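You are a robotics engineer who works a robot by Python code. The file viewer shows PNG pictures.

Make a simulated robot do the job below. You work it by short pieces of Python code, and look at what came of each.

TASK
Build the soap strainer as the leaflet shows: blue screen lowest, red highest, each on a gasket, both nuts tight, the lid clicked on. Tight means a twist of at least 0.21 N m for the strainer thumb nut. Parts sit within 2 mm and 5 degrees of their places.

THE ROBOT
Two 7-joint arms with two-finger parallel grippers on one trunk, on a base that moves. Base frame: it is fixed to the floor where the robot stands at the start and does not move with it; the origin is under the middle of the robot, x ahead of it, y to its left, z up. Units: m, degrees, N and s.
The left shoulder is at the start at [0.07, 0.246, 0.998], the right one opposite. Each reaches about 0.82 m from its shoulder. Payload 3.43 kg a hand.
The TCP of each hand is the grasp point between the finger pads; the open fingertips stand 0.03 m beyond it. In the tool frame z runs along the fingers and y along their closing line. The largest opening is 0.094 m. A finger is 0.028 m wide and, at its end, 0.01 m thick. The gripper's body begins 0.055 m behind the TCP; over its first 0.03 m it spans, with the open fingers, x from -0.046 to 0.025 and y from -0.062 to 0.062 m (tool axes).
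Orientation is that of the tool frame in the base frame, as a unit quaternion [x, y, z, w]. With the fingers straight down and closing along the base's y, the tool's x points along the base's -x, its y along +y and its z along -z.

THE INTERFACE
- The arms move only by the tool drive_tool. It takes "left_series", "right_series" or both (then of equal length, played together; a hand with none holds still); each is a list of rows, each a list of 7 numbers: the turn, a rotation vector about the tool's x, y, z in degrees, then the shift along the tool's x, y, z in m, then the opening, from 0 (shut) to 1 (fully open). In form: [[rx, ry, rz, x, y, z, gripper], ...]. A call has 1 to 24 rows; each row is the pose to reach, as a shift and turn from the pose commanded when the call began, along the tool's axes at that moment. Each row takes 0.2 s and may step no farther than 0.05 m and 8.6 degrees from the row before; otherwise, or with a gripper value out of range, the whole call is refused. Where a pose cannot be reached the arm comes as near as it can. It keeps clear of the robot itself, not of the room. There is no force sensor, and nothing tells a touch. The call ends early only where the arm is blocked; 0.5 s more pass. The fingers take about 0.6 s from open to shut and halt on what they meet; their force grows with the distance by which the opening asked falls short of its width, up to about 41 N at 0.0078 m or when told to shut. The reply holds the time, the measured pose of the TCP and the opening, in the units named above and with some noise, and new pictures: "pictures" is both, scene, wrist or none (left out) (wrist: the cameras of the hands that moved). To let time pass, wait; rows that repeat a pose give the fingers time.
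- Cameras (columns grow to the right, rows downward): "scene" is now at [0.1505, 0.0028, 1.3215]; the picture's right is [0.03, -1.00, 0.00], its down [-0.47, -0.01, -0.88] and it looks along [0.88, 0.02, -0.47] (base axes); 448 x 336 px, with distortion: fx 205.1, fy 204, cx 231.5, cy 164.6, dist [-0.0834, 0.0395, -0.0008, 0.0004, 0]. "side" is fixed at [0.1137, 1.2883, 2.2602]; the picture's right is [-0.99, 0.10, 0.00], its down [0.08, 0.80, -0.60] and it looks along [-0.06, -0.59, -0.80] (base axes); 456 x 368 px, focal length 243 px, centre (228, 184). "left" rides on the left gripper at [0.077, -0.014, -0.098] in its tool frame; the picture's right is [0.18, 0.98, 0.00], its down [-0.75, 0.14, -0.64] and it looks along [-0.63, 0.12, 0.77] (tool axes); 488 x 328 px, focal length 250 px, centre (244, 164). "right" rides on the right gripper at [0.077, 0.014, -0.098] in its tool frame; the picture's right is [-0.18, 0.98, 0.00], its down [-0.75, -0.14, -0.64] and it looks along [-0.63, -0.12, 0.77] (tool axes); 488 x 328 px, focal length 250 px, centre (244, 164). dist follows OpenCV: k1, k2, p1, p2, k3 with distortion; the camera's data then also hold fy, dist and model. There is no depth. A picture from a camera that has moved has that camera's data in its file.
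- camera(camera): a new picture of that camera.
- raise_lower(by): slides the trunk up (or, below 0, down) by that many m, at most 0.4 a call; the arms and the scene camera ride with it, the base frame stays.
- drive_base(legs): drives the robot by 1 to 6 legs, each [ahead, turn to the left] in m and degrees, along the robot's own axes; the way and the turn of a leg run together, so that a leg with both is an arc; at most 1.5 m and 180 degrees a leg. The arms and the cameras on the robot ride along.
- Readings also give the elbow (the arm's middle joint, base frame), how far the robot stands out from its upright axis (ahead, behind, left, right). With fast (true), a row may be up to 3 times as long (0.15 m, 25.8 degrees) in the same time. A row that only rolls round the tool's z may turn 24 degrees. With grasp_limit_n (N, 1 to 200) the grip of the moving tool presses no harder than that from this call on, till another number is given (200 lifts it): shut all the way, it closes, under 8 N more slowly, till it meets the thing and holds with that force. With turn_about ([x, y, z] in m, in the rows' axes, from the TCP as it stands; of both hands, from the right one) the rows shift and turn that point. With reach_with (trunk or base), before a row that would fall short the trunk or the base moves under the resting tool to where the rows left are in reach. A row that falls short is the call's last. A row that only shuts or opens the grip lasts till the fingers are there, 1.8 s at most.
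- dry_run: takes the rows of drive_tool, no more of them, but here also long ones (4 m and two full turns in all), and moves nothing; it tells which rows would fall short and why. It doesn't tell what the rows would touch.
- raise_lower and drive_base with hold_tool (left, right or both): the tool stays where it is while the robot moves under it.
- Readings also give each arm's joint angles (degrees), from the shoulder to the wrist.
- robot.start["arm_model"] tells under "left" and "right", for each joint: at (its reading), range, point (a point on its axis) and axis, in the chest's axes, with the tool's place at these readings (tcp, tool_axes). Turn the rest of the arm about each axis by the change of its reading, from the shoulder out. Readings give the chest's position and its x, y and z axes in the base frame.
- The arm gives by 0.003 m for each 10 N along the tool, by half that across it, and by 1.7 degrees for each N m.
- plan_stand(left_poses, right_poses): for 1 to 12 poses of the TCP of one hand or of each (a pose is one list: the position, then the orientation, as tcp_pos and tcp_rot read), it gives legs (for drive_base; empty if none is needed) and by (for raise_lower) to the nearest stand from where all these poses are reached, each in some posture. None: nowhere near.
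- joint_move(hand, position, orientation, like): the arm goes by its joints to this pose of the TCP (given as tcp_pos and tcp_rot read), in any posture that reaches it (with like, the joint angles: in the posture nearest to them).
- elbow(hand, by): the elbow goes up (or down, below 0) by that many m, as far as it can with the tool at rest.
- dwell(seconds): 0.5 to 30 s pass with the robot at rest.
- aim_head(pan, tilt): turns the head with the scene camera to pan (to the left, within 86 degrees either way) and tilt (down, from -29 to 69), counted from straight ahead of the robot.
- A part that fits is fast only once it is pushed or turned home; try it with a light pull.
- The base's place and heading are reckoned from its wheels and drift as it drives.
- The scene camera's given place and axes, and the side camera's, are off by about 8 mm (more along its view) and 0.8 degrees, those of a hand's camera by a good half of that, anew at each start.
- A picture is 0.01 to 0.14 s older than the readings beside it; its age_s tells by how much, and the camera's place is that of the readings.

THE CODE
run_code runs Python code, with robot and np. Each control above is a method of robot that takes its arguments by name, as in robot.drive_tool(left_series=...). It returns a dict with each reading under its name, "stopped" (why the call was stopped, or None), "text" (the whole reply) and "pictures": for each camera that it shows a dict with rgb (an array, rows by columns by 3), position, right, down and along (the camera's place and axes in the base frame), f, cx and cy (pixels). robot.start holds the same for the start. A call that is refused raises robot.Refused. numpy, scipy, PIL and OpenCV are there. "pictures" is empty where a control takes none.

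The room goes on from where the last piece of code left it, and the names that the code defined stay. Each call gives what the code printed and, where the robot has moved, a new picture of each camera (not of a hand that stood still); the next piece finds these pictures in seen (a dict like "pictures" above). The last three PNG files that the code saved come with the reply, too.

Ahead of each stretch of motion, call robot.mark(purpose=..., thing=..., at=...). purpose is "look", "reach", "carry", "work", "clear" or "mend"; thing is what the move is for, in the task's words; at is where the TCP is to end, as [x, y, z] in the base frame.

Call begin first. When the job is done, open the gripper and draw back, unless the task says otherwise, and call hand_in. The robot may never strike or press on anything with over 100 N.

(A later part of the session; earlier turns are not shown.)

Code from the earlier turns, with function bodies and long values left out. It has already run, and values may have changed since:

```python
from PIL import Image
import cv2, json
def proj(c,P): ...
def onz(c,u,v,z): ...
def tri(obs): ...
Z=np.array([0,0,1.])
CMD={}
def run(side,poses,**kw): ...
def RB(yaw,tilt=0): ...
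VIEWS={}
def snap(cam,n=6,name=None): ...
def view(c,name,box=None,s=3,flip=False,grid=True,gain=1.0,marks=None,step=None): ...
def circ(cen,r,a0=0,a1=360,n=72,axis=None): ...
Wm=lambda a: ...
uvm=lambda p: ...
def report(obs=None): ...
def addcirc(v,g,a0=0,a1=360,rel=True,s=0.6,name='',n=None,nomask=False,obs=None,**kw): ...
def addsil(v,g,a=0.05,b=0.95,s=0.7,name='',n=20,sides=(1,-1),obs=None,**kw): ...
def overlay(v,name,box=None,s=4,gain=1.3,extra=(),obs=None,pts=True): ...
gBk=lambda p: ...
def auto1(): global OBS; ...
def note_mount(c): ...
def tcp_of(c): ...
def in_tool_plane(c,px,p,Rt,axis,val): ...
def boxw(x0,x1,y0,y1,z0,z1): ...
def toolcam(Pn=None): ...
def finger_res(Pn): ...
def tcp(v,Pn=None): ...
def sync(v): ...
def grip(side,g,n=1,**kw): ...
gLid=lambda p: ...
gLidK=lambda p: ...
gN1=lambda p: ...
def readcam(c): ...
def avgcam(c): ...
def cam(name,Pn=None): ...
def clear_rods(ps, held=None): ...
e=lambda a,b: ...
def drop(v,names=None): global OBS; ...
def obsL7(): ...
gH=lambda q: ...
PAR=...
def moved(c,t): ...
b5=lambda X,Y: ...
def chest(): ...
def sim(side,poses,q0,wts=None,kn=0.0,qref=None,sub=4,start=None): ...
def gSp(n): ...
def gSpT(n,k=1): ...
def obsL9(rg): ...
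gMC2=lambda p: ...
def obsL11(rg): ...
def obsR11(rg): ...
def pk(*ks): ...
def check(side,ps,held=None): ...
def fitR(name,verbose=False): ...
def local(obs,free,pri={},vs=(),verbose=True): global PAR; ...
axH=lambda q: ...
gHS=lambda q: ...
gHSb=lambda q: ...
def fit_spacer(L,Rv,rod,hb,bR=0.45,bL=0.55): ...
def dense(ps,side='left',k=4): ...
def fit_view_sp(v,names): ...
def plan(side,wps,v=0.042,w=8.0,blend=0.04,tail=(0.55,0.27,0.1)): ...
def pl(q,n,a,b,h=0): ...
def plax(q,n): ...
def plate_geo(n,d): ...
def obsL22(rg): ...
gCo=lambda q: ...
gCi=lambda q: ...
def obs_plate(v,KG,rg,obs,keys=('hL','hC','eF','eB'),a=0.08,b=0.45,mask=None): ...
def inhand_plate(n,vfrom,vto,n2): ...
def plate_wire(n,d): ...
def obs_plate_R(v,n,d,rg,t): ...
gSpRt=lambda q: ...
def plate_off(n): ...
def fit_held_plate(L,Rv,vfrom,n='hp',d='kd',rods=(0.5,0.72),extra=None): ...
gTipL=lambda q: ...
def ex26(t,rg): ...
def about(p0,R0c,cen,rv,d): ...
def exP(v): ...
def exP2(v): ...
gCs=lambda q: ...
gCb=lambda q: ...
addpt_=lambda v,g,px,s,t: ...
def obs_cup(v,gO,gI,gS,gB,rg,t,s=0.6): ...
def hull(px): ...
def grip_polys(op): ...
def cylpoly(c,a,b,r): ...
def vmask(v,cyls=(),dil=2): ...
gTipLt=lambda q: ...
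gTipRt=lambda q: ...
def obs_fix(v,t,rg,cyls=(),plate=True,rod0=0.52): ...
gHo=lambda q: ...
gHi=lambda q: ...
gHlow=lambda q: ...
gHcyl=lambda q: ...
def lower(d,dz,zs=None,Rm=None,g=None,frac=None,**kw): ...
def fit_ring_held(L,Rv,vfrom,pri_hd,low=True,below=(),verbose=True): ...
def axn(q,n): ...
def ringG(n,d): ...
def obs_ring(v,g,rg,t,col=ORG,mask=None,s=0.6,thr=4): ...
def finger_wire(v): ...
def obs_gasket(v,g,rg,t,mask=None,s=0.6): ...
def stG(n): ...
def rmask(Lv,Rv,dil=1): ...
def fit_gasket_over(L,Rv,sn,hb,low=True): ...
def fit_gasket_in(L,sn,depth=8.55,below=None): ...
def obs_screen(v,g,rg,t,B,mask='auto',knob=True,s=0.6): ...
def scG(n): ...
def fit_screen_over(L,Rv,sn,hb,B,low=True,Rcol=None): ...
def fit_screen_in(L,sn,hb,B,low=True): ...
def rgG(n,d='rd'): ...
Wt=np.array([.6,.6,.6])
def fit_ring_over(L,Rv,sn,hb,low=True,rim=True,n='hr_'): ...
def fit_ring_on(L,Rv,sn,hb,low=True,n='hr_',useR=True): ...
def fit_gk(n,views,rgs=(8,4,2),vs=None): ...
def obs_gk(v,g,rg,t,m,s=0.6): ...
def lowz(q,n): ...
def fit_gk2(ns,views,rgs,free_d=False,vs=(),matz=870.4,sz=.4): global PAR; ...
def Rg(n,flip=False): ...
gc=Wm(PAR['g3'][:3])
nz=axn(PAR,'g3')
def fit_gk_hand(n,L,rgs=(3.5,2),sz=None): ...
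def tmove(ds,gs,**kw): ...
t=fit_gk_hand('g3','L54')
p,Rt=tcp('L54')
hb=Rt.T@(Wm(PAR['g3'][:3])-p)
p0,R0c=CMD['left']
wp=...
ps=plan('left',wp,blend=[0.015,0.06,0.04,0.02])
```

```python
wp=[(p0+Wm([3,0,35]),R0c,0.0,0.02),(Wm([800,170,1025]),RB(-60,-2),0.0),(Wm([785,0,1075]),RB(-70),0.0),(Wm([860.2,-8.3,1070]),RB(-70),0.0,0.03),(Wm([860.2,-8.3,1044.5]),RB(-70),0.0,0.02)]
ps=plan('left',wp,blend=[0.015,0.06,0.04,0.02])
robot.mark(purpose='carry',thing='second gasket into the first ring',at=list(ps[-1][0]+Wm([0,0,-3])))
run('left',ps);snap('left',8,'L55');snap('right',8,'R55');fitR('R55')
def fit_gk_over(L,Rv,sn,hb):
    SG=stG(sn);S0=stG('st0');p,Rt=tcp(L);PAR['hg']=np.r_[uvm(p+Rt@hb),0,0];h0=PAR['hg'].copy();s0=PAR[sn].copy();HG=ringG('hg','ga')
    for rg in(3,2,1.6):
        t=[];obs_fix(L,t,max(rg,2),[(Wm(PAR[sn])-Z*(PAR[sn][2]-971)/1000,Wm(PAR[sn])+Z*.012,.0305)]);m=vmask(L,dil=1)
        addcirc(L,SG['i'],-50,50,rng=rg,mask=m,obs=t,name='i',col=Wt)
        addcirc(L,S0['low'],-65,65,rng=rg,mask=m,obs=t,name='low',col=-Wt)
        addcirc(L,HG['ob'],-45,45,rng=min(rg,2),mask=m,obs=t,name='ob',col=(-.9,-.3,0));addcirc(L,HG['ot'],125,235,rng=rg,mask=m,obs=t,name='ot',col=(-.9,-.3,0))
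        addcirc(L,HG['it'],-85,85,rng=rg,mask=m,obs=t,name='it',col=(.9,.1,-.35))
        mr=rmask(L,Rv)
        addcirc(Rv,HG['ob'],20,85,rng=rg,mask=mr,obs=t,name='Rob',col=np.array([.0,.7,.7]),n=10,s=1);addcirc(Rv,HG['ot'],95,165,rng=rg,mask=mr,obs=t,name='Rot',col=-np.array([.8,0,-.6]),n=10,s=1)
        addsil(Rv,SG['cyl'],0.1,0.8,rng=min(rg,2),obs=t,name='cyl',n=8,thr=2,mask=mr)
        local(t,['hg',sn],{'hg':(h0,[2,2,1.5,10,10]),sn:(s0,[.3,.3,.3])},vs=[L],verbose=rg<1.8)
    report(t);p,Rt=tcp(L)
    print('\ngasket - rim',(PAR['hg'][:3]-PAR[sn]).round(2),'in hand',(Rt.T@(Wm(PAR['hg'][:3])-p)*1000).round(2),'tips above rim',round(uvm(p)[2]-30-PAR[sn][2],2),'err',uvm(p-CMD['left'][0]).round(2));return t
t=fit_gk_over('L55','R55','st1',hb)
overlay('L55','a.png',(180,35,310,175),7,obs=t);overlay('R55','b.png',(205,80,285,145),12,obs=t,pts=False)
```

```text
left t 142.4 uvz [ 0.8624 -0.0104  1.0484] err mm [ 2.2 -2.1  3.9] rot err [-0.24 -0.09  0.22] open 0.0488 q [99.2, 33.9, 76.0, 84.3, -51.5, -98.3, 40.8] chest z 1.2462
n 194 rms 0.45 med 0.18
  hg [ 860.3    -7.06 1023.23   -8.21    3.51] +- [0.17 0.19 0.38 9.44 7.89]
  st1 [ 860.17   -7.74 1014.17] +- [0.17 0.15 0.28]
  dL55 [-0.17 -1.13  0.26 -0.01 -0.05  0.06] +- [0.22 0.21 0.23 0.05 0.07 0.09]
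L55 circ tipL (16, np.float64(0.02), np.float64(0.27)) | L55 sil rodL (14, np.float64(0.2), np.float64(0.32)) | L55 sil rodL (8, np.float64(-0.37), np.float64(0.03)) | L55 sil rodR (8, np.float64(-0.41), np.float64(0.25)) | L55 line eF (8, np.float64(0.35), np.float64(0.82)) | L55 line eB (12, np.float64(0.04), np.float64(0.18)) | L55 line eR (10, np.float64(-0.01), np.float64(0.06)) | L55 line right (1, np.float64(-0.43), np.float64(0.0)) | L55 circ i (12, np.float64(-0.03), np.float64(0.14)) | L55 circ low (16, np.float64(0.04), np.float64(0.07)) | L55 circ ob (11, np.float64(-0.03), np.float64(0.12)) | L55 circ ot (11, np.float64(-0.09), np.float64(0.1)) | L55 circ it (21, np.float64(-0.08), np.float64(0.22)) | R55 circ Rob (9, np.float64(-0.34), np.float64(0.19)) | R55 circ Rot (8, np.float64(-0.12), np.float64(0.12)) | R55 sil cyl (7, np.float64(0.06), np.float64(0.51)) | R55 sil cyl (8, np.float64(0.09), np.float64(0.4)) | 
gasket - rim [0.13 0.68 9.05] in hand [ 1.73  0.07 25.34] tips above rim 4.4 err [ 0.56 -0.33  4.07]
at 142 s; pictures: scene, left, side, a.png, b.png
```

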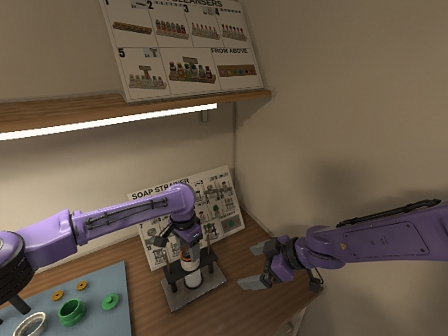

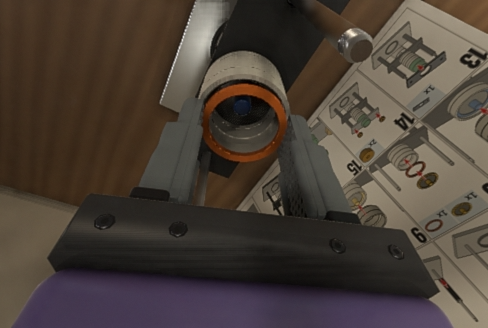

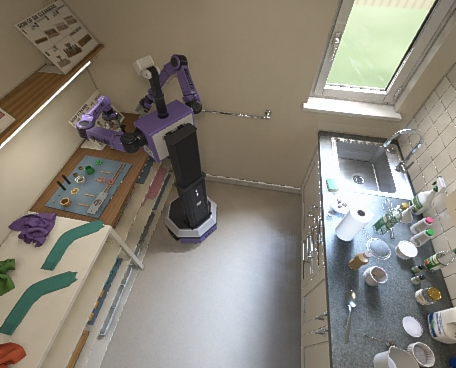

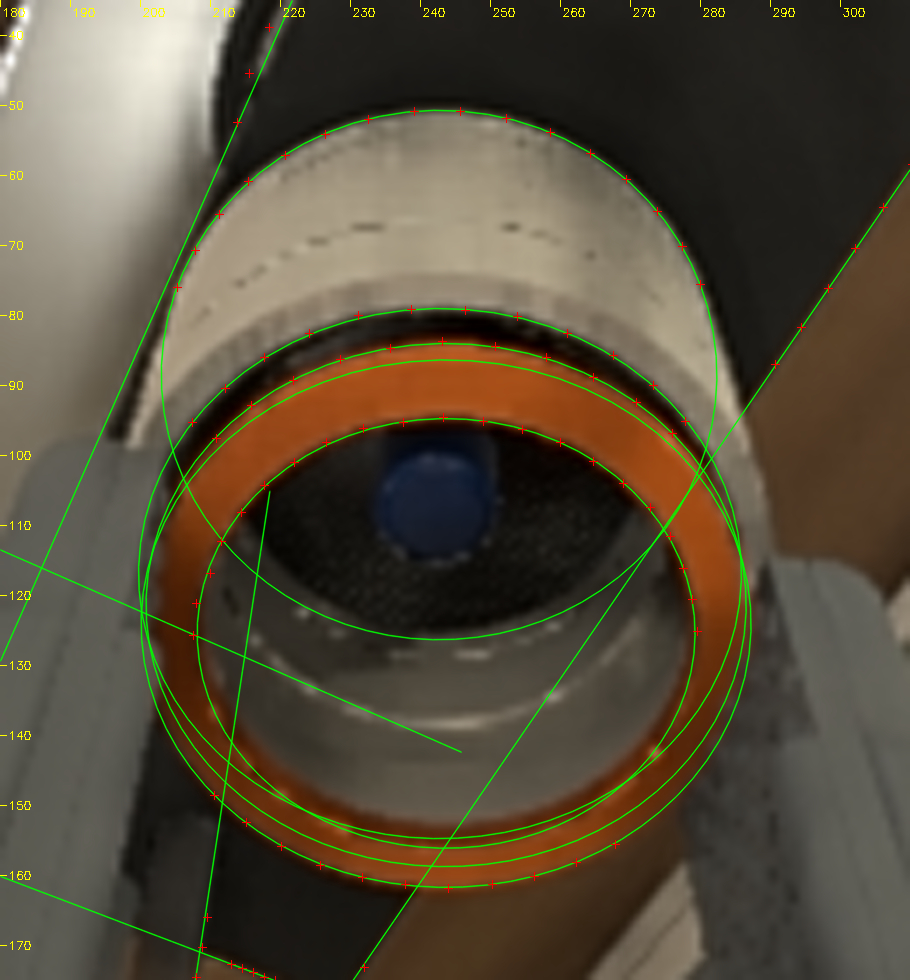

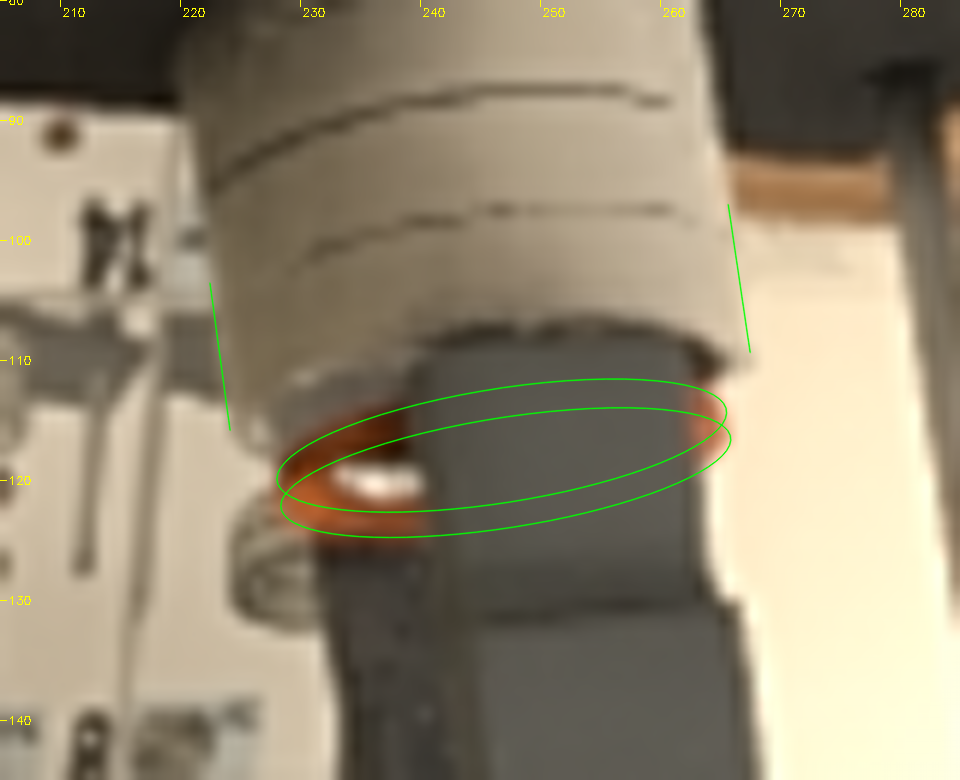

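```python
hb=np.array([1.6,0.07,25.5])/1000
lower([0.1,-0.5],3.0,[1.8])
snap('left',8,'L56');snap('right',8,'R56');fitR('R56')
t=fit_gk_over('L56','R56','st1',hb);d=PAR['hg'][:3]-PAR['st1']
overlay('L56','a.png',(180,35,310,175),7,obs=t)
if np.hypot(d[0],d[1])<0.7:
    grip('left',0.62)
    snap('left',8,'L57');snap('right',8,'R57');fitR('R57')
    view(VIEWS['L57'],'b.png',(180,35,310,175),7,gain=1.5)
    overlay('R57','c.png',(205,80,285,145),12,obs=[],extra=[circ(Wm(PAR['st1']-[0,0,8.55]),r_,-40,140,30) for r_ in(.0254,.0207)])
```

```text
left t 143.0 uvz [ 0.8609 -0.0106  1.0447] err mm [ 0.6 -1.8  3.2] rot err [-0.24 -0.09  0.22] open 0.0488 q [99.0, 33.9, 75.8, 84.2, -51.9, -97.9, 40.6] chest z 1.2462
n 190 rms 0.46 med 0.24
  hg [ 860.49   -7.18 1020.24   -2.87    4.35] +- [0.18 0.2  0.42 8.41 8.3 ]
  st1 [ 860.06   -7.75 1014.07] +- [0.17 0.15 0.29]
  dL56 [ 0.68 -0.31  0.85 -0.02 -0.    0.08] +- [0.22 0.2  0.23 0.05 0.07 0.09]
L56 circ tipL (15, np.float64(0.04), np.float64(0.34)) | L56 sil rodL (14, np.float64(0.08), np.float64(0.17)) | L56 sil rodL (8, np.float64(-0.27), np.float64(0.03)) | L56 sil rodR (8, np.float64(-0.41), np.float64(0.45)) | L56 line eF (9, np.float64(0.38), np.float64(0.55)) | L56 line eB (11, np.float64(0.01), np.float64(0.15)) | L56 line eR (10, np.float64(0.01), np.float64(0.1)) | L56 line right (1, np.float64(-0.5), np.float64(0.0)) | L56 circ i (12, np.float64(-0.05), np.float64(0.15)) | L56 circ low (16, np.float64(0.07), np.float64(0.11)) | L56 circ ob (11, np.float64(-0.04), np.float64(0.17)) | L56 circ ot (11, np.float64(-0.22), np.float64(0.41)) | L56 circ it (20, np.float64(-0.06), np.float64(0.24)) | R56 circ Rob (8, np.float64(-0.47), np.float64(0.19)) | R56 circ Rot (7, np.float64(0.0), np.float64(0.13)) | R56 sil cyl (7,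 np.float64(0.17), np.float64(0.4)) | R56 sil cyl (8, np.float64(0.09), np.float64(0.44)) | 
gasket - rim [0.43 0.58 6.17] in hand [ 1.85  0.01 25.05] tips above rim 1.22 err [ 0.73 -0.06  3.79]
at 143 s; pictures: scene, left, side, a.png
```

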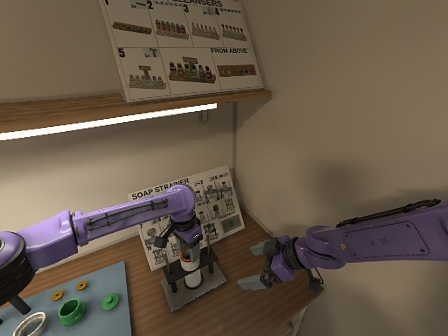

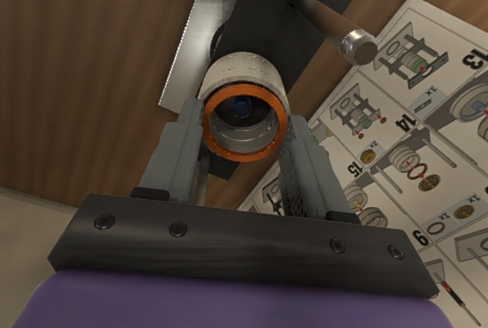

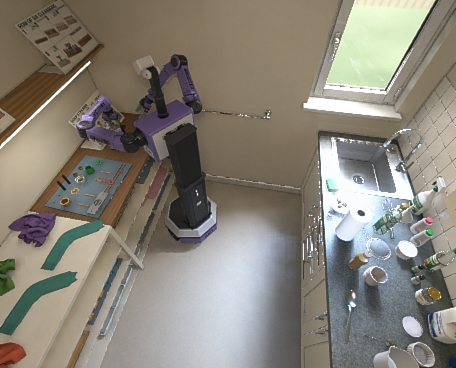

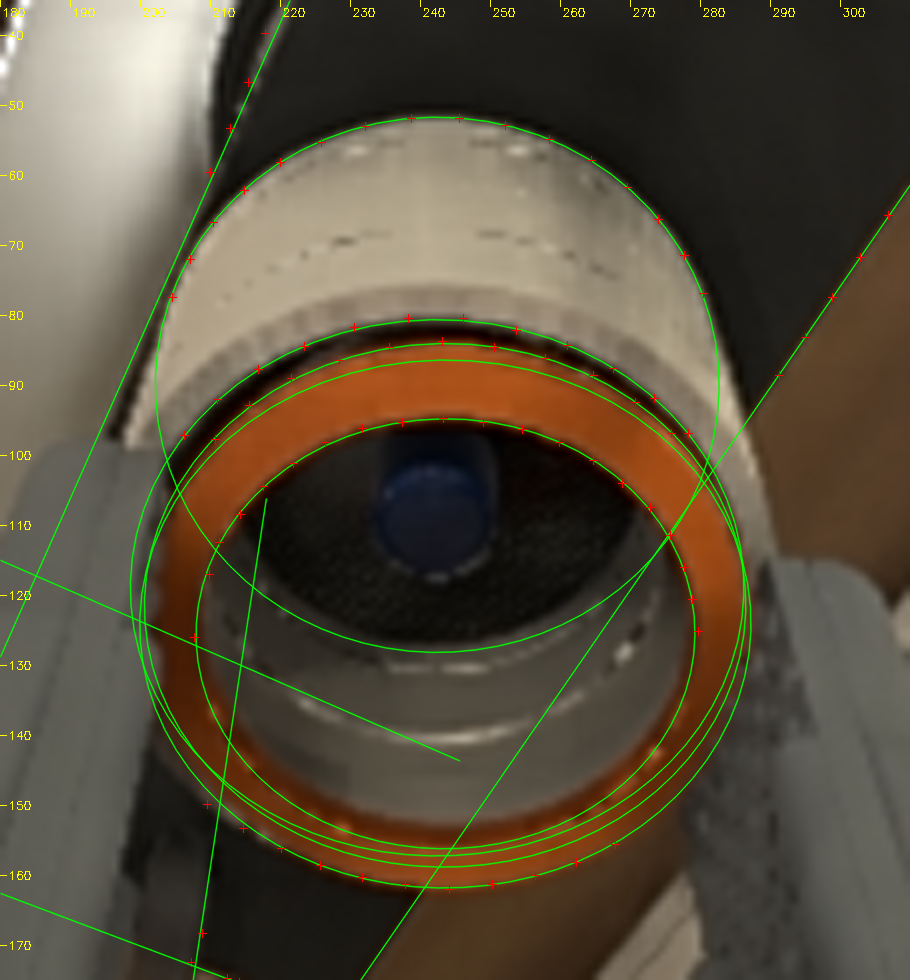

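```python
p0,R0c=CMD['left'];p1=p0+Wm([-0.45,-0.6,-0.6])
run('left',[(p1,R0c,0.0),(p1,R0c,0.0),(p1,R0c,0.62)])
snap('left',8,'L57');snap('right',8,'R57');fitR('R57')
view(VIEWS['L57'],'a.png',(180,35,310,175),7,gain=1.5)
overlay('R57','b.png',(205,80,285,145),12,obs=[],extra=[circ(Wm(PAR['st1']-[0,0,8.55]),r_,-40,140,30) for r_ in(.0254,.0207)])
for v in VIEWS:
    if v[0]=='L':
        c=cam(v);P=Wm([940,532,880]);px=proj(c,P)[0];d=np.linalg.norm(P-c['position'])
        if (P-c['position'])@c['along']>0 and 0<px[0]<488 and 0<px[1]<230 and vmask(v)(px[None])[0]: print(v,px.round(0),round(d,3),uvm(c['position']).round(0))
```

```text
left t 143.9 uvz [ 0.8598 -0.0118  1.0446] err mm [-0.  -2.4  3.7] rot err [-0.16 -0.    0.05] open 0.058 q [98.9, 33.5, 75.8, 84.0, -51.8, -97.8, 40.6] chest z 1.2462
L24 [384. 213.] 0.234 [ 800.  670. 1008.]
L30 [187. 192.] 0.237 [ 878.  696. 1040.]
L52 [484. 220.] 0.299 [ 801.  316. 1034.]
at 144 s; pictures: scene, left, side, a.png, b.png
```

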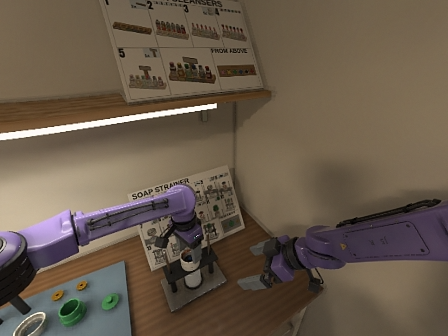

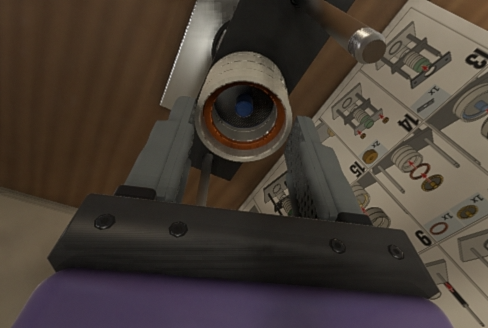

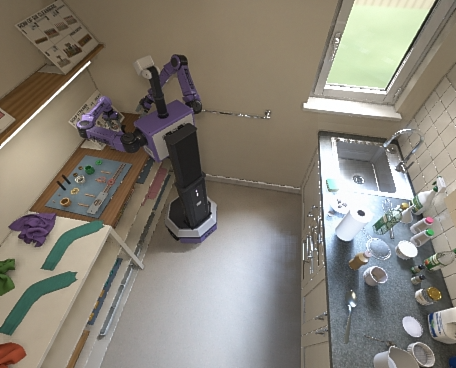

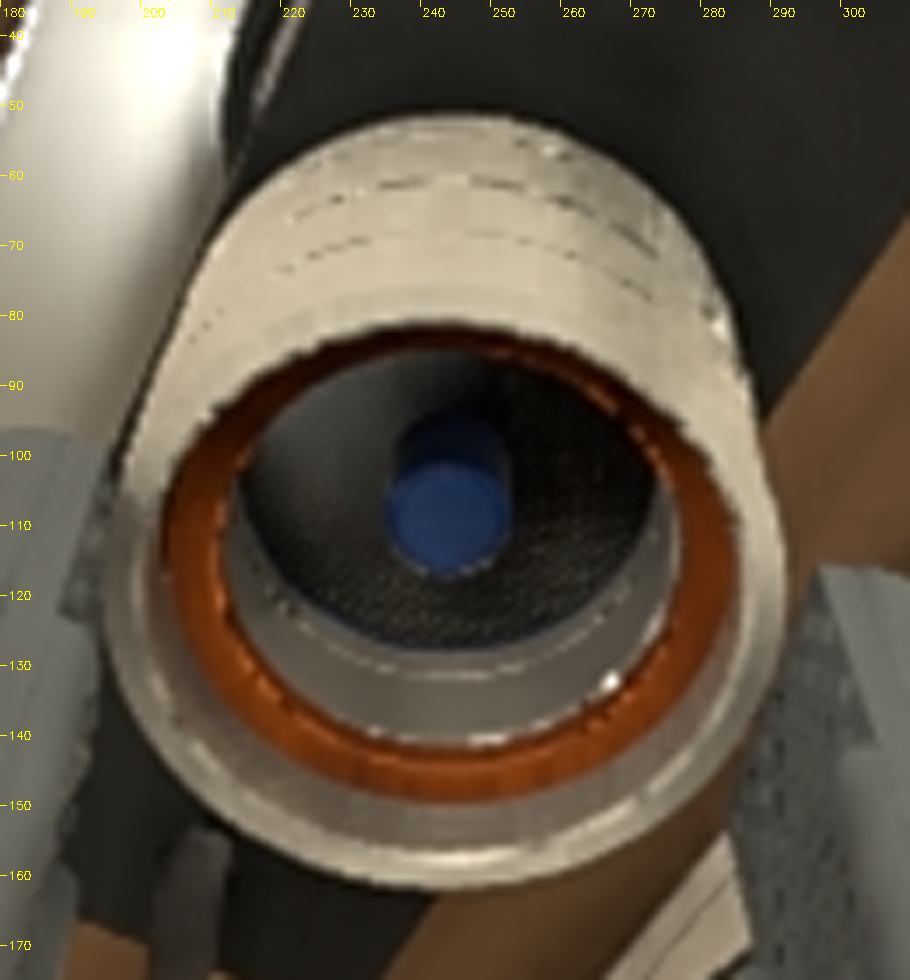

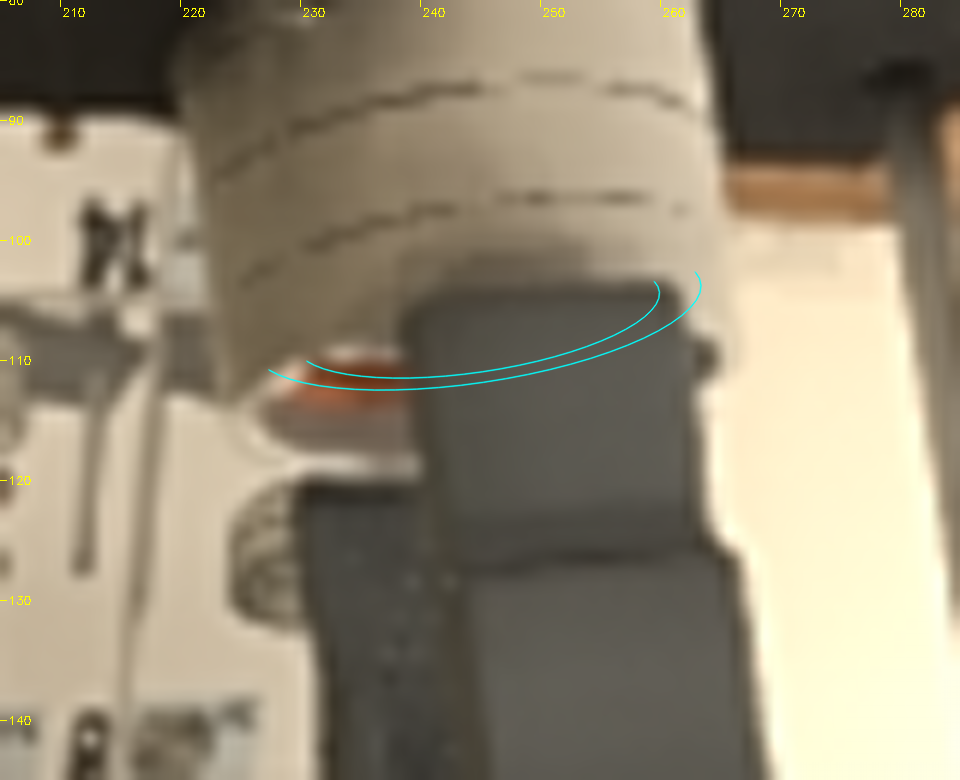

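```python
def fit_stack(L,Rv,sn,n='tmp'):
    PAR[n]=np.r_[PAR[sn],0,0];s0=PAR[n].copy();g=rgG(n);S0=stG('st0');c0=PAR['st0'].copy()
    for rg in(3,1.8):
        t=[];obs_fix(L,t,max(rg,2),[(Wm(PAR[sn])-Z*(PAR[sn][2]-971)/1000,Wm(PAR[sn]),.0305)]);m=vmask(L,dil=1)
        addcirc(L,S0['low'],-65,65,rng=rg,mask=m,obs=t,name='Slow',col=-Wt)
        addcirc(L,g['i'],-65,65,rng=rg,mask=m,obs=t,name='i',col=Wt);addcirc(L,g['o'],130,230,rng=rg,mask=m,obs=t,name='o',col=-Wt)
        addsil(Rv,S0['cyl'],0.1,0.8,rng=min(rg,2),obs=t,name='Scyl',n=8,thr=2);addsil(Rv,g['cyl'],0.1,0.8,rng=min(rg,2),obs=t,name='cyl',n=8,thr=2,mask=rmask(L,Rv))
        local(t,[n,'st0'],{n:(s0,[2,2,1,8,8]),'st0':(c0,[1,1,.3])},vs=[L],verbose=rg<2)
    report(t);print();return t
t=fit_stack('L57','R57','st1');overlay('R57','a.png',(205,60,285,135),12,obs=t,pts=False)
view(VIEWS['L30'],'b.png',(130,130,260,230),7,gain=1.3);view(VIEWS['L52'],'c.png',(340,160,488,280),7,gain=1.3)
```

```text
n 170 rms 0.58 med 0.25
  st0 [860.11  -7.83 990.35] +- [0.18 0.16 0.29]
  tmp [ 859.06   -8.69 1014.32   -6.49    0.78] +- [0.2  0.2  0.43 8.3  6.23]
  dL57 [-0.03 -0.2   0.84  0.09 -0.07  0.11] +- [0.25 0.22 0.25 0.06 0.08 0.09]
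L57 circ tipL (16, np.float64(-0.08), np.float64(0.42)) | L57 sil rodL (9, np.float64(0.26), np.float64(0.67)) | L57 sil rodL (7, np.float64(-0.5), np.float64(0.54)) | L57 sil rodR (9, np.float64(-0.06), np.float64(0.31)) | L57 sil rodR (9, np.float64(-0.32), np.float64(0.29)) | L57 line eF (8, np.float64(0.39), np.float64(0.78)) | L57 line eB (16, np.float64(-0.05), np.float64(0.13)) | L57 line eR (13, np.float64(0.07), np.float64(0.12)) | L57 circ Slow (16, np.float64(0.03), np.float64(0.11)) | L57 circ i (16, np.float64(0.11), np.float64(0.49)) | L57 circ o (12, np.float64(-0.05), np.float64(0.13)) | R57 sil Scyl (7, np.float64(0.21), np.float64(0.57)) | R57 sil Scyl (8, np.float64(-0.18), np.float64(0.1)) | R57 sil cyl (7, np.float64(-0.04), np.float64(0.52)) | R57 sil cyl (3, np.float64(-0.12), np.float64(0.14)) |
at 144 s; pictures: a.png, b.png, c.png
```

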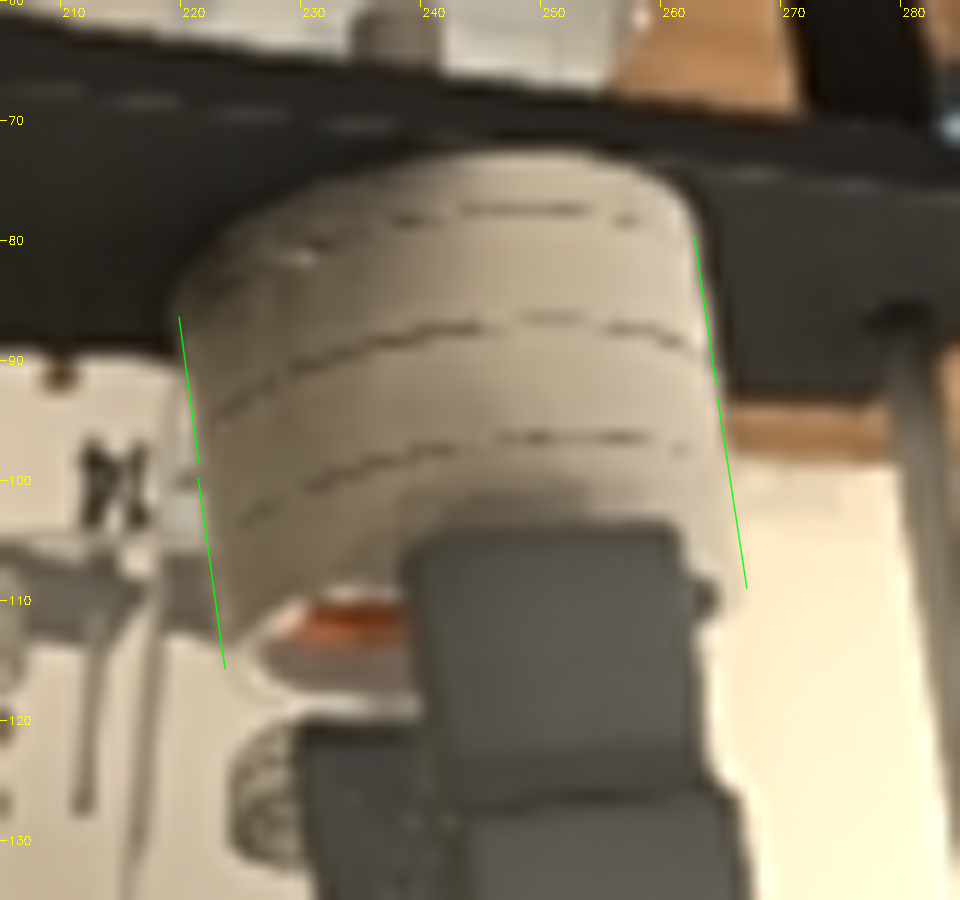

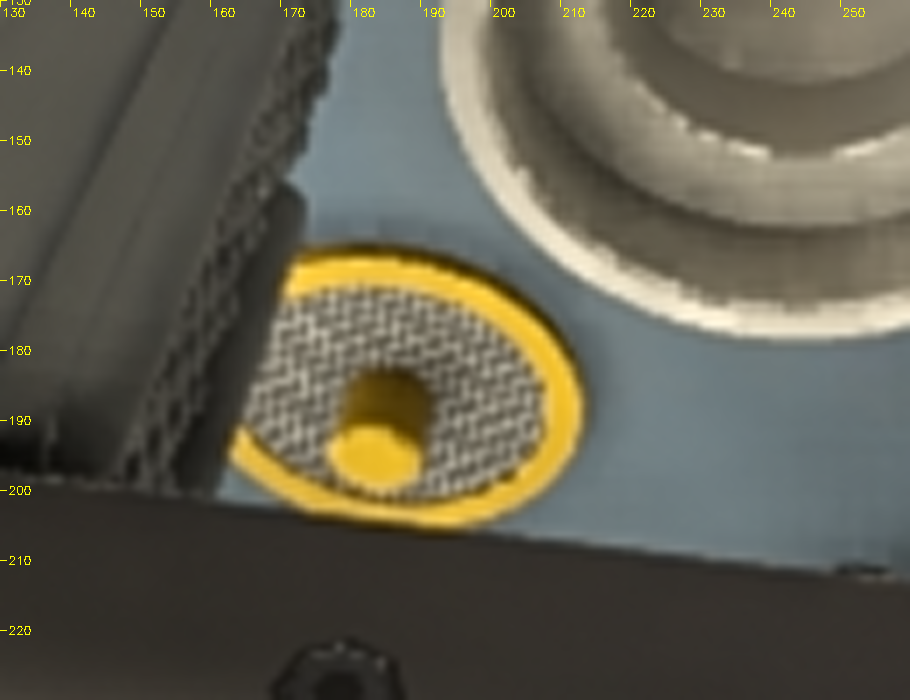

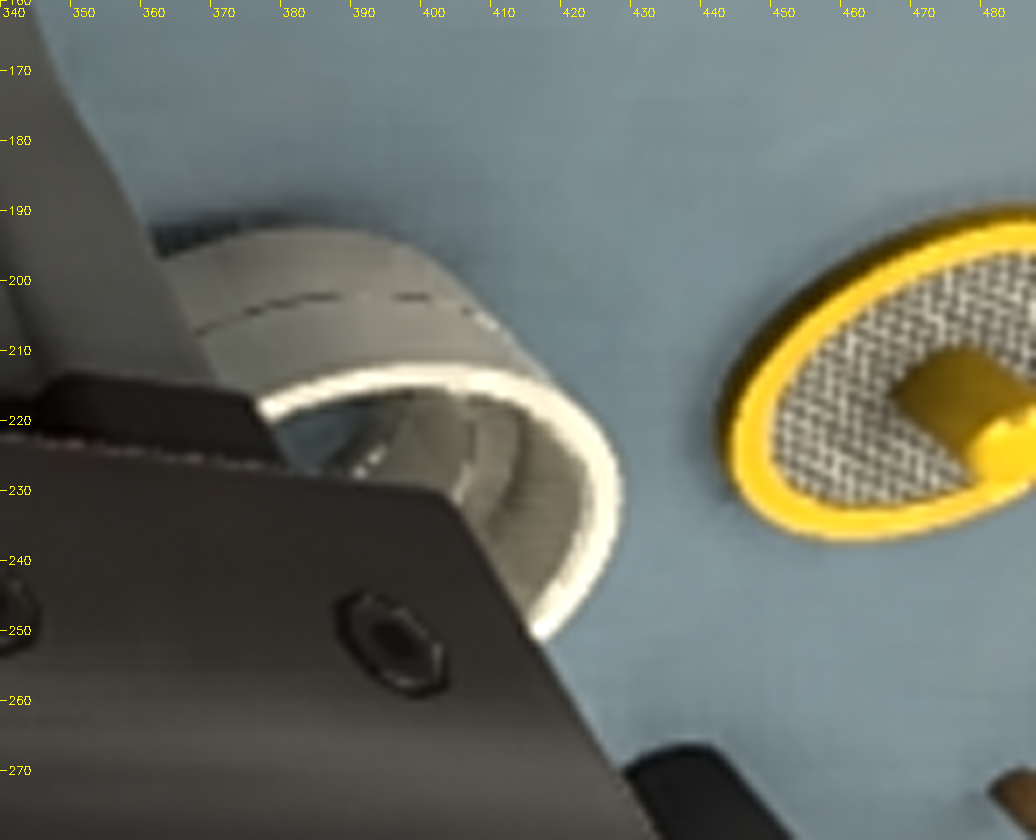

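```python
def shifts(a,b,patches,h=9):
    A=VIEWS[a]['rgb'].mean(2).astype(np.float32);B=VIEWS[b]['rgb'].mean(2).astype(np.float32)
    for nm,(x,y) in patches.items():
        w=np.eye(2,3,dtype=np.float32)
        try:
            cc,w=cv2.findTransformECC(A[y-h:y+h,x-h:x+h],B[y-h:y+h,x-h:x+h],w,cv2.MOTION_TRANSLATION,(3,80,1e-5),None,1);print(nm,w[:,2].round(2),round(cc,3))
        except cv2.error: print(nm,'fail')
shifts('R56','R57',dict(plateL=(180,82),plateR=(295,76),cupL=(224,82),cupR=(260,76),leaf=(168,72),leaf2=(168,118),beaker=(255,62),rodR=(280,86)))
ims=[cv2.resize(np.clip(VIEWS[v]['rgb'][60:135,205:285]*1.2,0,255).astype(np.uint8),None,fx=7,fy=7,interpolation=cv2.INTER_CUBIC) for v in('R51','R55','R56','R57')]
Image.fromarray(np.vstack([np.hstack(ims[:2]),np.hstack(ims[2:])])).save('a.png')
print([ (v,PAR['d'+v].round(2)) for v in('R55','R56','R57')])
```

```text
plateL [-0.13  0.34] 0.965
plateR [-0.36 -0.27] 0.977
cupL [-1.56  0.21] 0.89
cupR [-0.27 -0.39] 0.955
leaf [-0.09 -0.04] 0.996
leaf2 [-0.17 -0.12] 0.964
beaker [-0.28 -0.27] 0.944
rodR [-0.3   0.09] 0.974
[('R55', array([-0.06, -0.26,  0.06, -0.05, -0.09,  0.12])), ('R56', array([ 0.04, -0.17, -0.13, -0.02, -0.11,  0.13])), ('R57', array([ 0.35, -0.05, -0.19, -0.03, -0.12,  0.13]))]
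at 144 s; pictures: a.png
```

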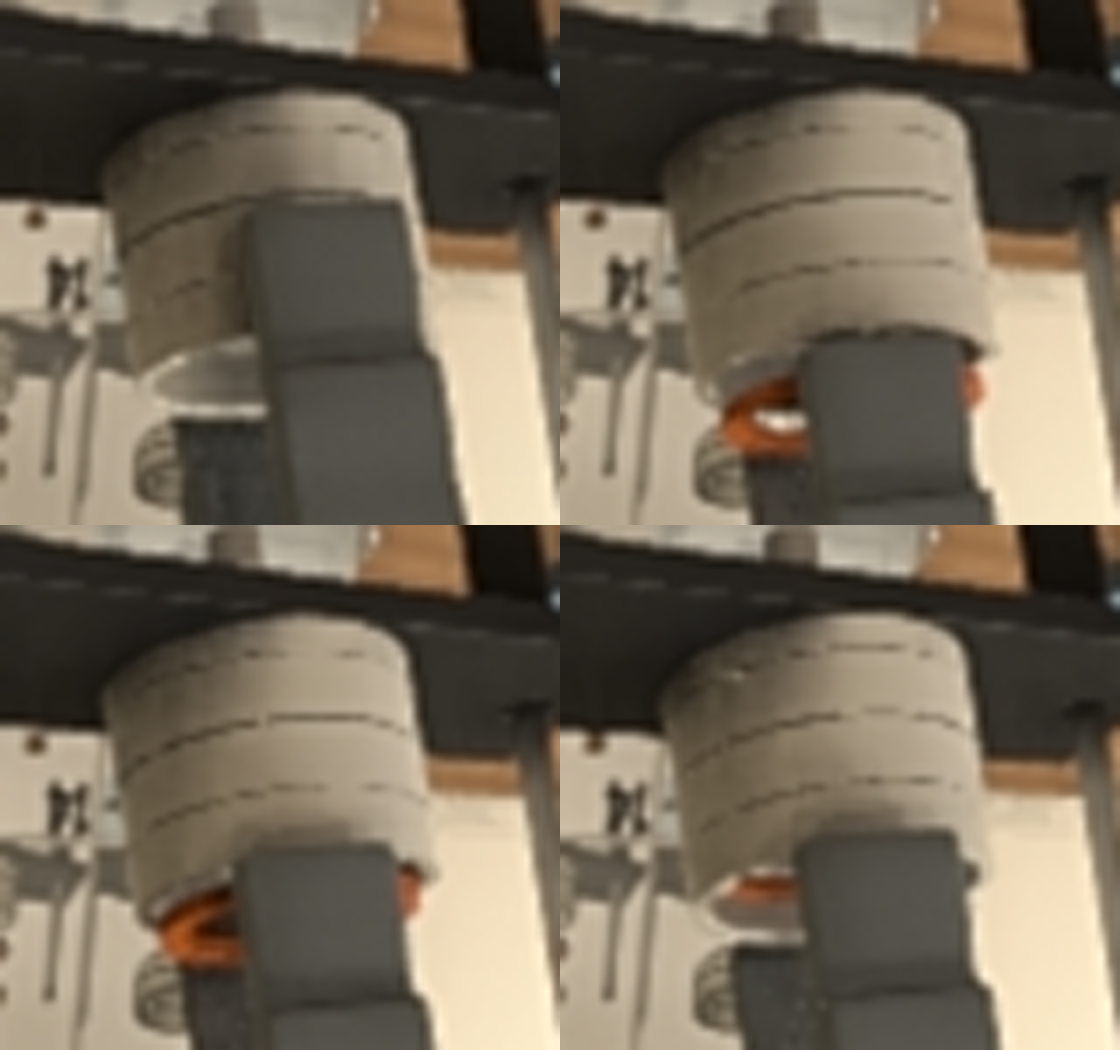

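```python
P,e=tri([(cam('L30'),183.7,195),(cam('L52'),484.5,225)]);print(uvm(P),e,uvm(onz(cam('L30'),183.7,195,.8855)),uvm(onz(cam('L52'),484.5,225,.8855)))
yk=(uvm(onz(cam('L30'),183.7,195,.8855))+uvm(P))/2;PAR['yel']=np.array([yk[0],yk[1],874.6])
p0,R0c=CMD['left'];u0=uvm(p0);yy=PAR['yel']
wp=[(Wm([u0[0],u0[1],1066]),RB(-70),0.58,0.025),(Wm([925,15,1075]),RB(-70),0.42),(Wm([932,160,1060]),RB(-66),0.35),(Wm([yy[0],yy[1]-30,985]),RB(-52),0.3),(Wm([yy[0]+1,yy[1]+2,950]),RB(-50),0.3),(Wm([yy[0]+1,yy[1]+2,920]),RB(-50),0.3,0.025)]
ps=plan('left',wp,blend=[0.015,0.04,0.06,0.03,0.015]);print(len(ps));check('left',ps);cl=clear_rods(dense(ps));print(cl)
print([uvm(x[0]).round(0) for x in ps])
```

```text
[939.74   529.3349 883.9895] [0.0015, 0.0015] [937.5986 532.0453 885.5   ] [940.3162 528.0157 885.5   ]
19
elbow low [ 631.  582. 1232.] elbow end [ 631.  582. 1232.] q end [ 96.  98.  63.  81. -64. -81. -12.] rods (np.float64(29.5), 3, 'L', 6)
19 rows; every row is in reach
(np.float64(22.5), 0, 'R', 1)
[array([ 860.,   -9., 1055.]), array([ 886.,    0., 1070.]), array([ 919.,   24., 1073.]), array([ 927.,   64., 1070.]), array([ 929.,  105., 1066.]), array([ 931.,  147., 1060.]), array([ 932.,  188., 1053.]), array([ 933.,  229., 1045.]), array([ 934.,  270., 1036.]), array([ 935.,  311., 1027.]), array([ 936.,  351., 1018.]), array([ 937.,  392., 1009.]), array([ 937.,  433., 1000.]), array([938., 474., 991.]), array([939., 511., 973.]), array([940., 532., 943.]), array([940., 533., 929.]), array([940., 533., 922.]), array([940., 533., 920.])]
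at 144 s; pictures: scene, side
```

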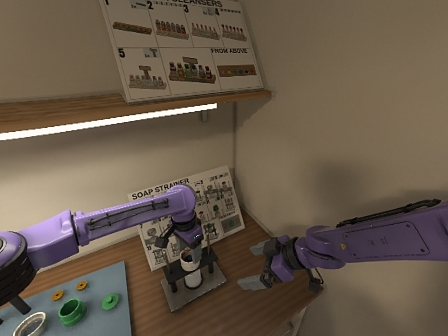

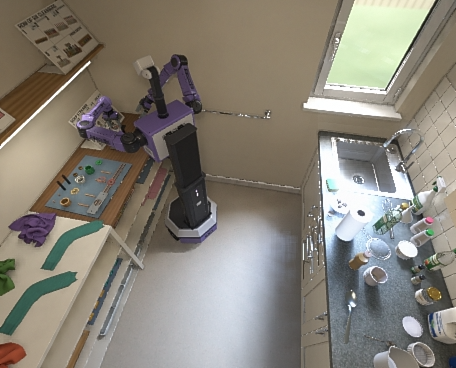

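```python
robot.mark(purpose='reach',thing='yellow screen',at=list(Wm([yy[0],yy[1],906])))
run('left',ps);snap('left',8,'L58');snap('right',8,'R58');fitR('R58')
PAR['scd']=np.array([25.5,20.6,3.5,5.9,10.7])
YL=np.array([.45,.35,-.8])
def fit_screen_mat(L,n,B,pri=[4,4,2],rgs=(4,2)):
    g=scG(n);b0=PAR[n].copy();B=np.array(B,float)
    for rg in rgs:
        t=[];m=vmask(L)
        addcirc(L,g['ot'],-180,180,rng=rg,mask=m,obs=t,name='ot',col=-B,n=44)
        addcirc(L,g['it'],-180,180,rng=rg,mask=m,obs=t,name='it',col=B,n=44,s=.9)
        addcirc(L,g['kt'],100,260,rng=rg,mask=m,obs=t,name='kt',col=-B,n=12)
        local(t,[n],{n:(b0,pri)},verbose=rg==rgs[-1])
    report(t);p,Rt=tcp(L);print('\ntcp',uvm(p).round(2),'-cmd',uvm(p-CMD['left'][0]).round(2),'screen-tcp',(PAR[n]-uvm(p)).round(2),'tool',(Rt.T@(Wm(PAR[n])-p)*1000).round(2));return t
t=fit_screen_mat('L58','yel',(.7,.55,-.45));overlay('L58','a.png',(190,55,300,155),9,obs=t)
S0=stG('st0');g=rgG('st1')
overlay('R58','b.png',(205,60,285,135),12,obs=[],extra=[circ(*g['o'](PAR)[:2]),circ(*g['i'](PAR)[:2]),circ(*S0['o'](PAR),-90+215,90+215,40),circ(*S0['low'](PAR),-90+215,90+215,40)])
```

```text
left t 148.2 uvz [0.9387 0.5305 0.9212] err mm [-1.  -2.1  1.2] rot err [-0.25  0.03  0.14] open 0.0295 q [100.6, 98.6, 59.0, 81.6, -64.7, -82.1, -11.5] chest z 1.2464
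n 65 rms 0.69 med 0.31
  yel [938.5  529.15 875.77] +- [0.22 0.17 0.47]
L58 circ ot (24, np.float64(0.04), np.float64(0.16)) | L58 circ it (26, np.float64(-0.41), np.float64(0.45)) | L58 circ kt (12, np.float64(0.44), np.float64(0.55)) | 
tcp [937.84 531.74 922.83] -cmd [-1.83 -0.95  2.83] screen-tcp [  0.66  -2.59 -47.06] tool [-2.23 -1.03 47.08]
at 148 s; pictures: scene, left, side, a.png, b.png
```

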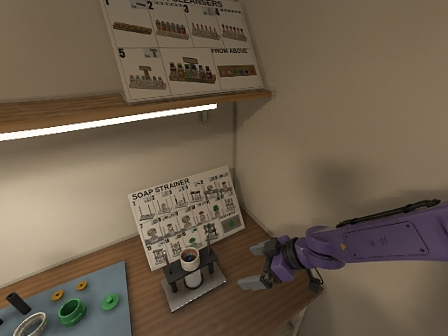

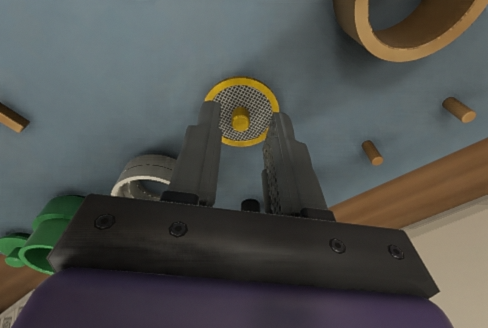

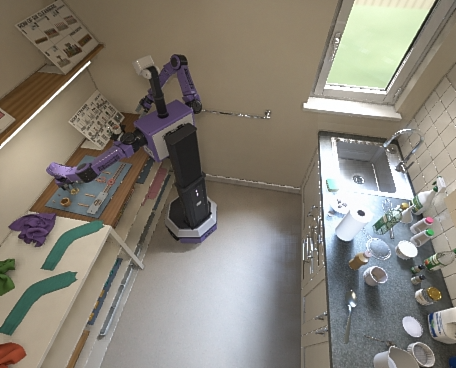

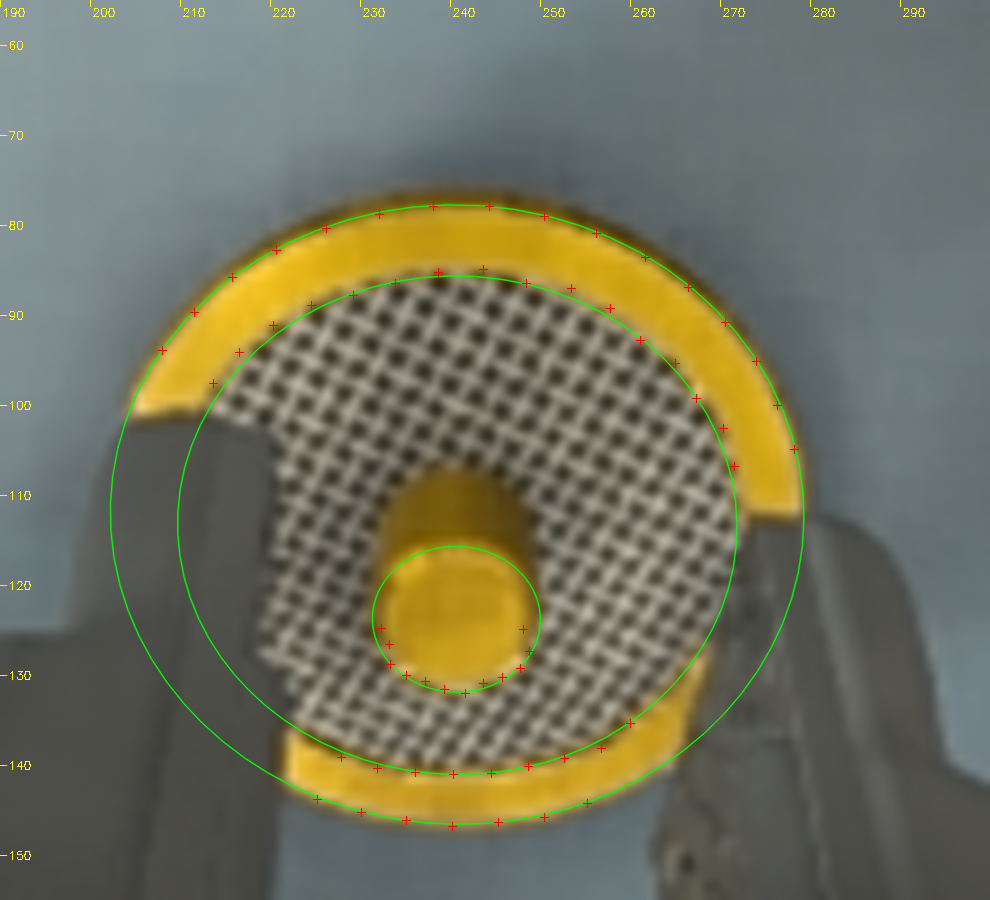

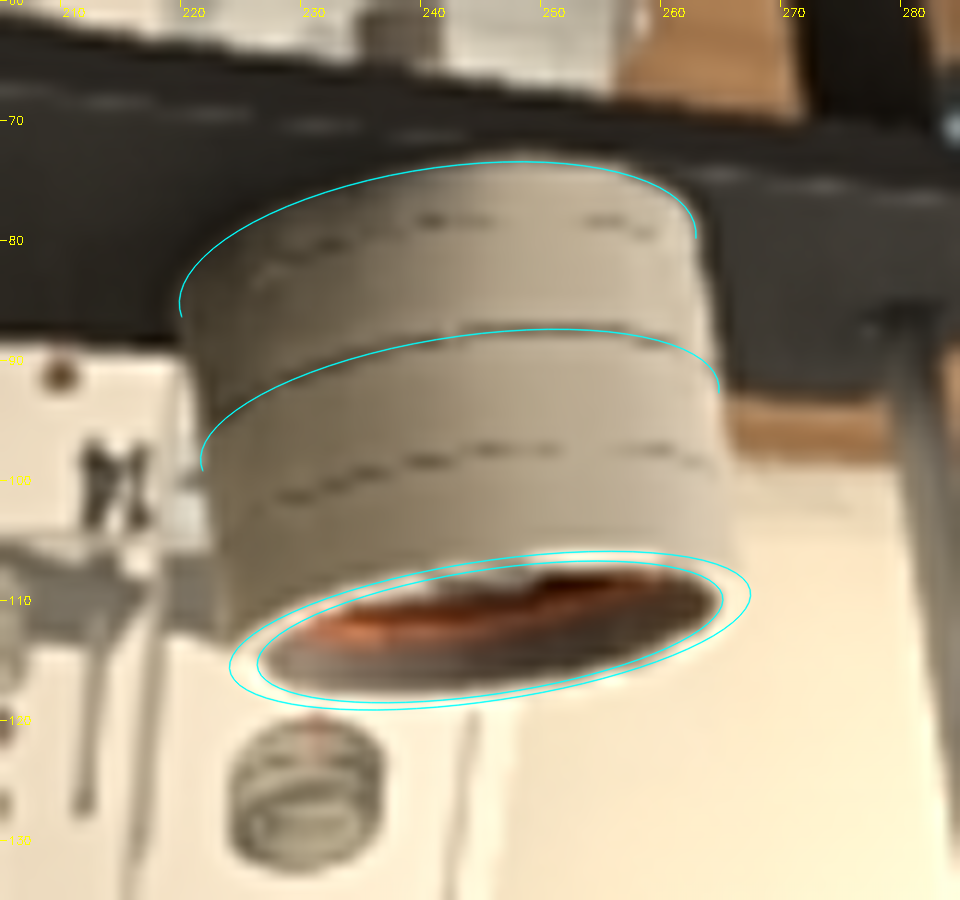

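```python
tmove([(-2.0,-1.3,7),(-2.0,-1.3,12),(-2.0,-1.3,14),(-2.0,-1.3,14)],[0.27,0.24,0.22,0.0],grasp_limit_n=15)
snap('left',8,'L59');t=fit_screen_mat('L59','yel',(.7,.55,-.45),[3,3,.6],(3,2));overlay('L59','a.png',(190,65,300,165),9,obs=t)
p,Rt=tcp('L59');hb=Rt.T@(Wm(PAR['yel'])-p)
p0,R0c=CMD['left'];u0=uvm(p0)
def target(sn,hb,Rm,dz): 
    q=PAR[sn][:3]-uvm(Rm@hb)+[-0.3,0.1,dz-3.8];return q
tg=target('st1',hb,RB(-70),7.5);print(tg)
wp=[(p0+Z*0.04,R0c,0.0,0.025),(Wm([936,440,1000]),RB(-54),0.0),(Wm([932,160,1065]),RB(-66),0.0),(Wm([925,15,1080]),RB(-70),0.0),(Wm([tg[0],tg[1],1075]),RB(-70),0.0,0.03),(Wm(tg),RB(-70),0.0,0.02)]
ps=plan('left',wp,blend=[0.02,0.06,0.06,0.04,0.018]);print(len(ps));check('left',ps,6);print(clear_rods(dense(ps),6));print([uvm(x[0]).round(0) for x in ps])
```

```text
left t 150.4 uvz [0.9405 0.5283 0.9084] err mm [ 0.5 -2.1  2.4] rot err [-0.35  0.1   0.14] open 0.0109 q [99.8, 96.9, 56.9, 80.4, -64.5, -78.7, -12.9] chest z 1.2464
n 38 rms 0.61 med 0.4
  yel [939.33 528.87 875.79] +- [0.19 0.16 0.52]
L59 circ ot (21, np.float64(0.14), np.float64(0.18)) | L59 circ it (14, np.float64(-0.75), np.float64(0.28)) | 
tcp [939.2  528.88 909.84] -cmd [-0.76 -1.45  3.84] screen-tcp [  0.13  -0.01 -34.06] tool [ 0.1   0.25 34.06]
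[ 859.5547   -7.8336 1051.8296]
20
elbow low [ 623.  586. 1228.] elbow end [ 774.  313. 1292.] q end [102.  34.  72.  84. -50. -96.  39.] rods (np.float64(29.5), 19, 'R', 1)
20 rows; every row is in reach
(np.float64(29.5), 79, 'R', 1)
[array([940., 530., 920.]), array([940., 526., 944.]), array([938., 493., 969.]), array([937., 456., 989.]), array([ 936.,  417., 1004.]), array([ 935.,  377., 1015.]), array([ 935.,  336., 1024.]), array([ 934.,  296., 1034.]), array([ 933.,  255., 1043.]), array([ 933.,  214., 1052.]), array([ 932.,  173., 1061.]), array([ 931.,  132., 1067.]), array([ 929.,   91., 1072.]), array([ 927.,   49., 1076.]), array([ 912.,   15., 1079.]), array([ 885.,    1., 1077.]), array([ 861.,   -7., 1070.]), array([ 860.,   -8., 1059.]), array([ 860.,   -8., 1054.]), array([ 860.,   -8., 1052.])]
at 150 s; pictures: scene, left, side, a.png
```

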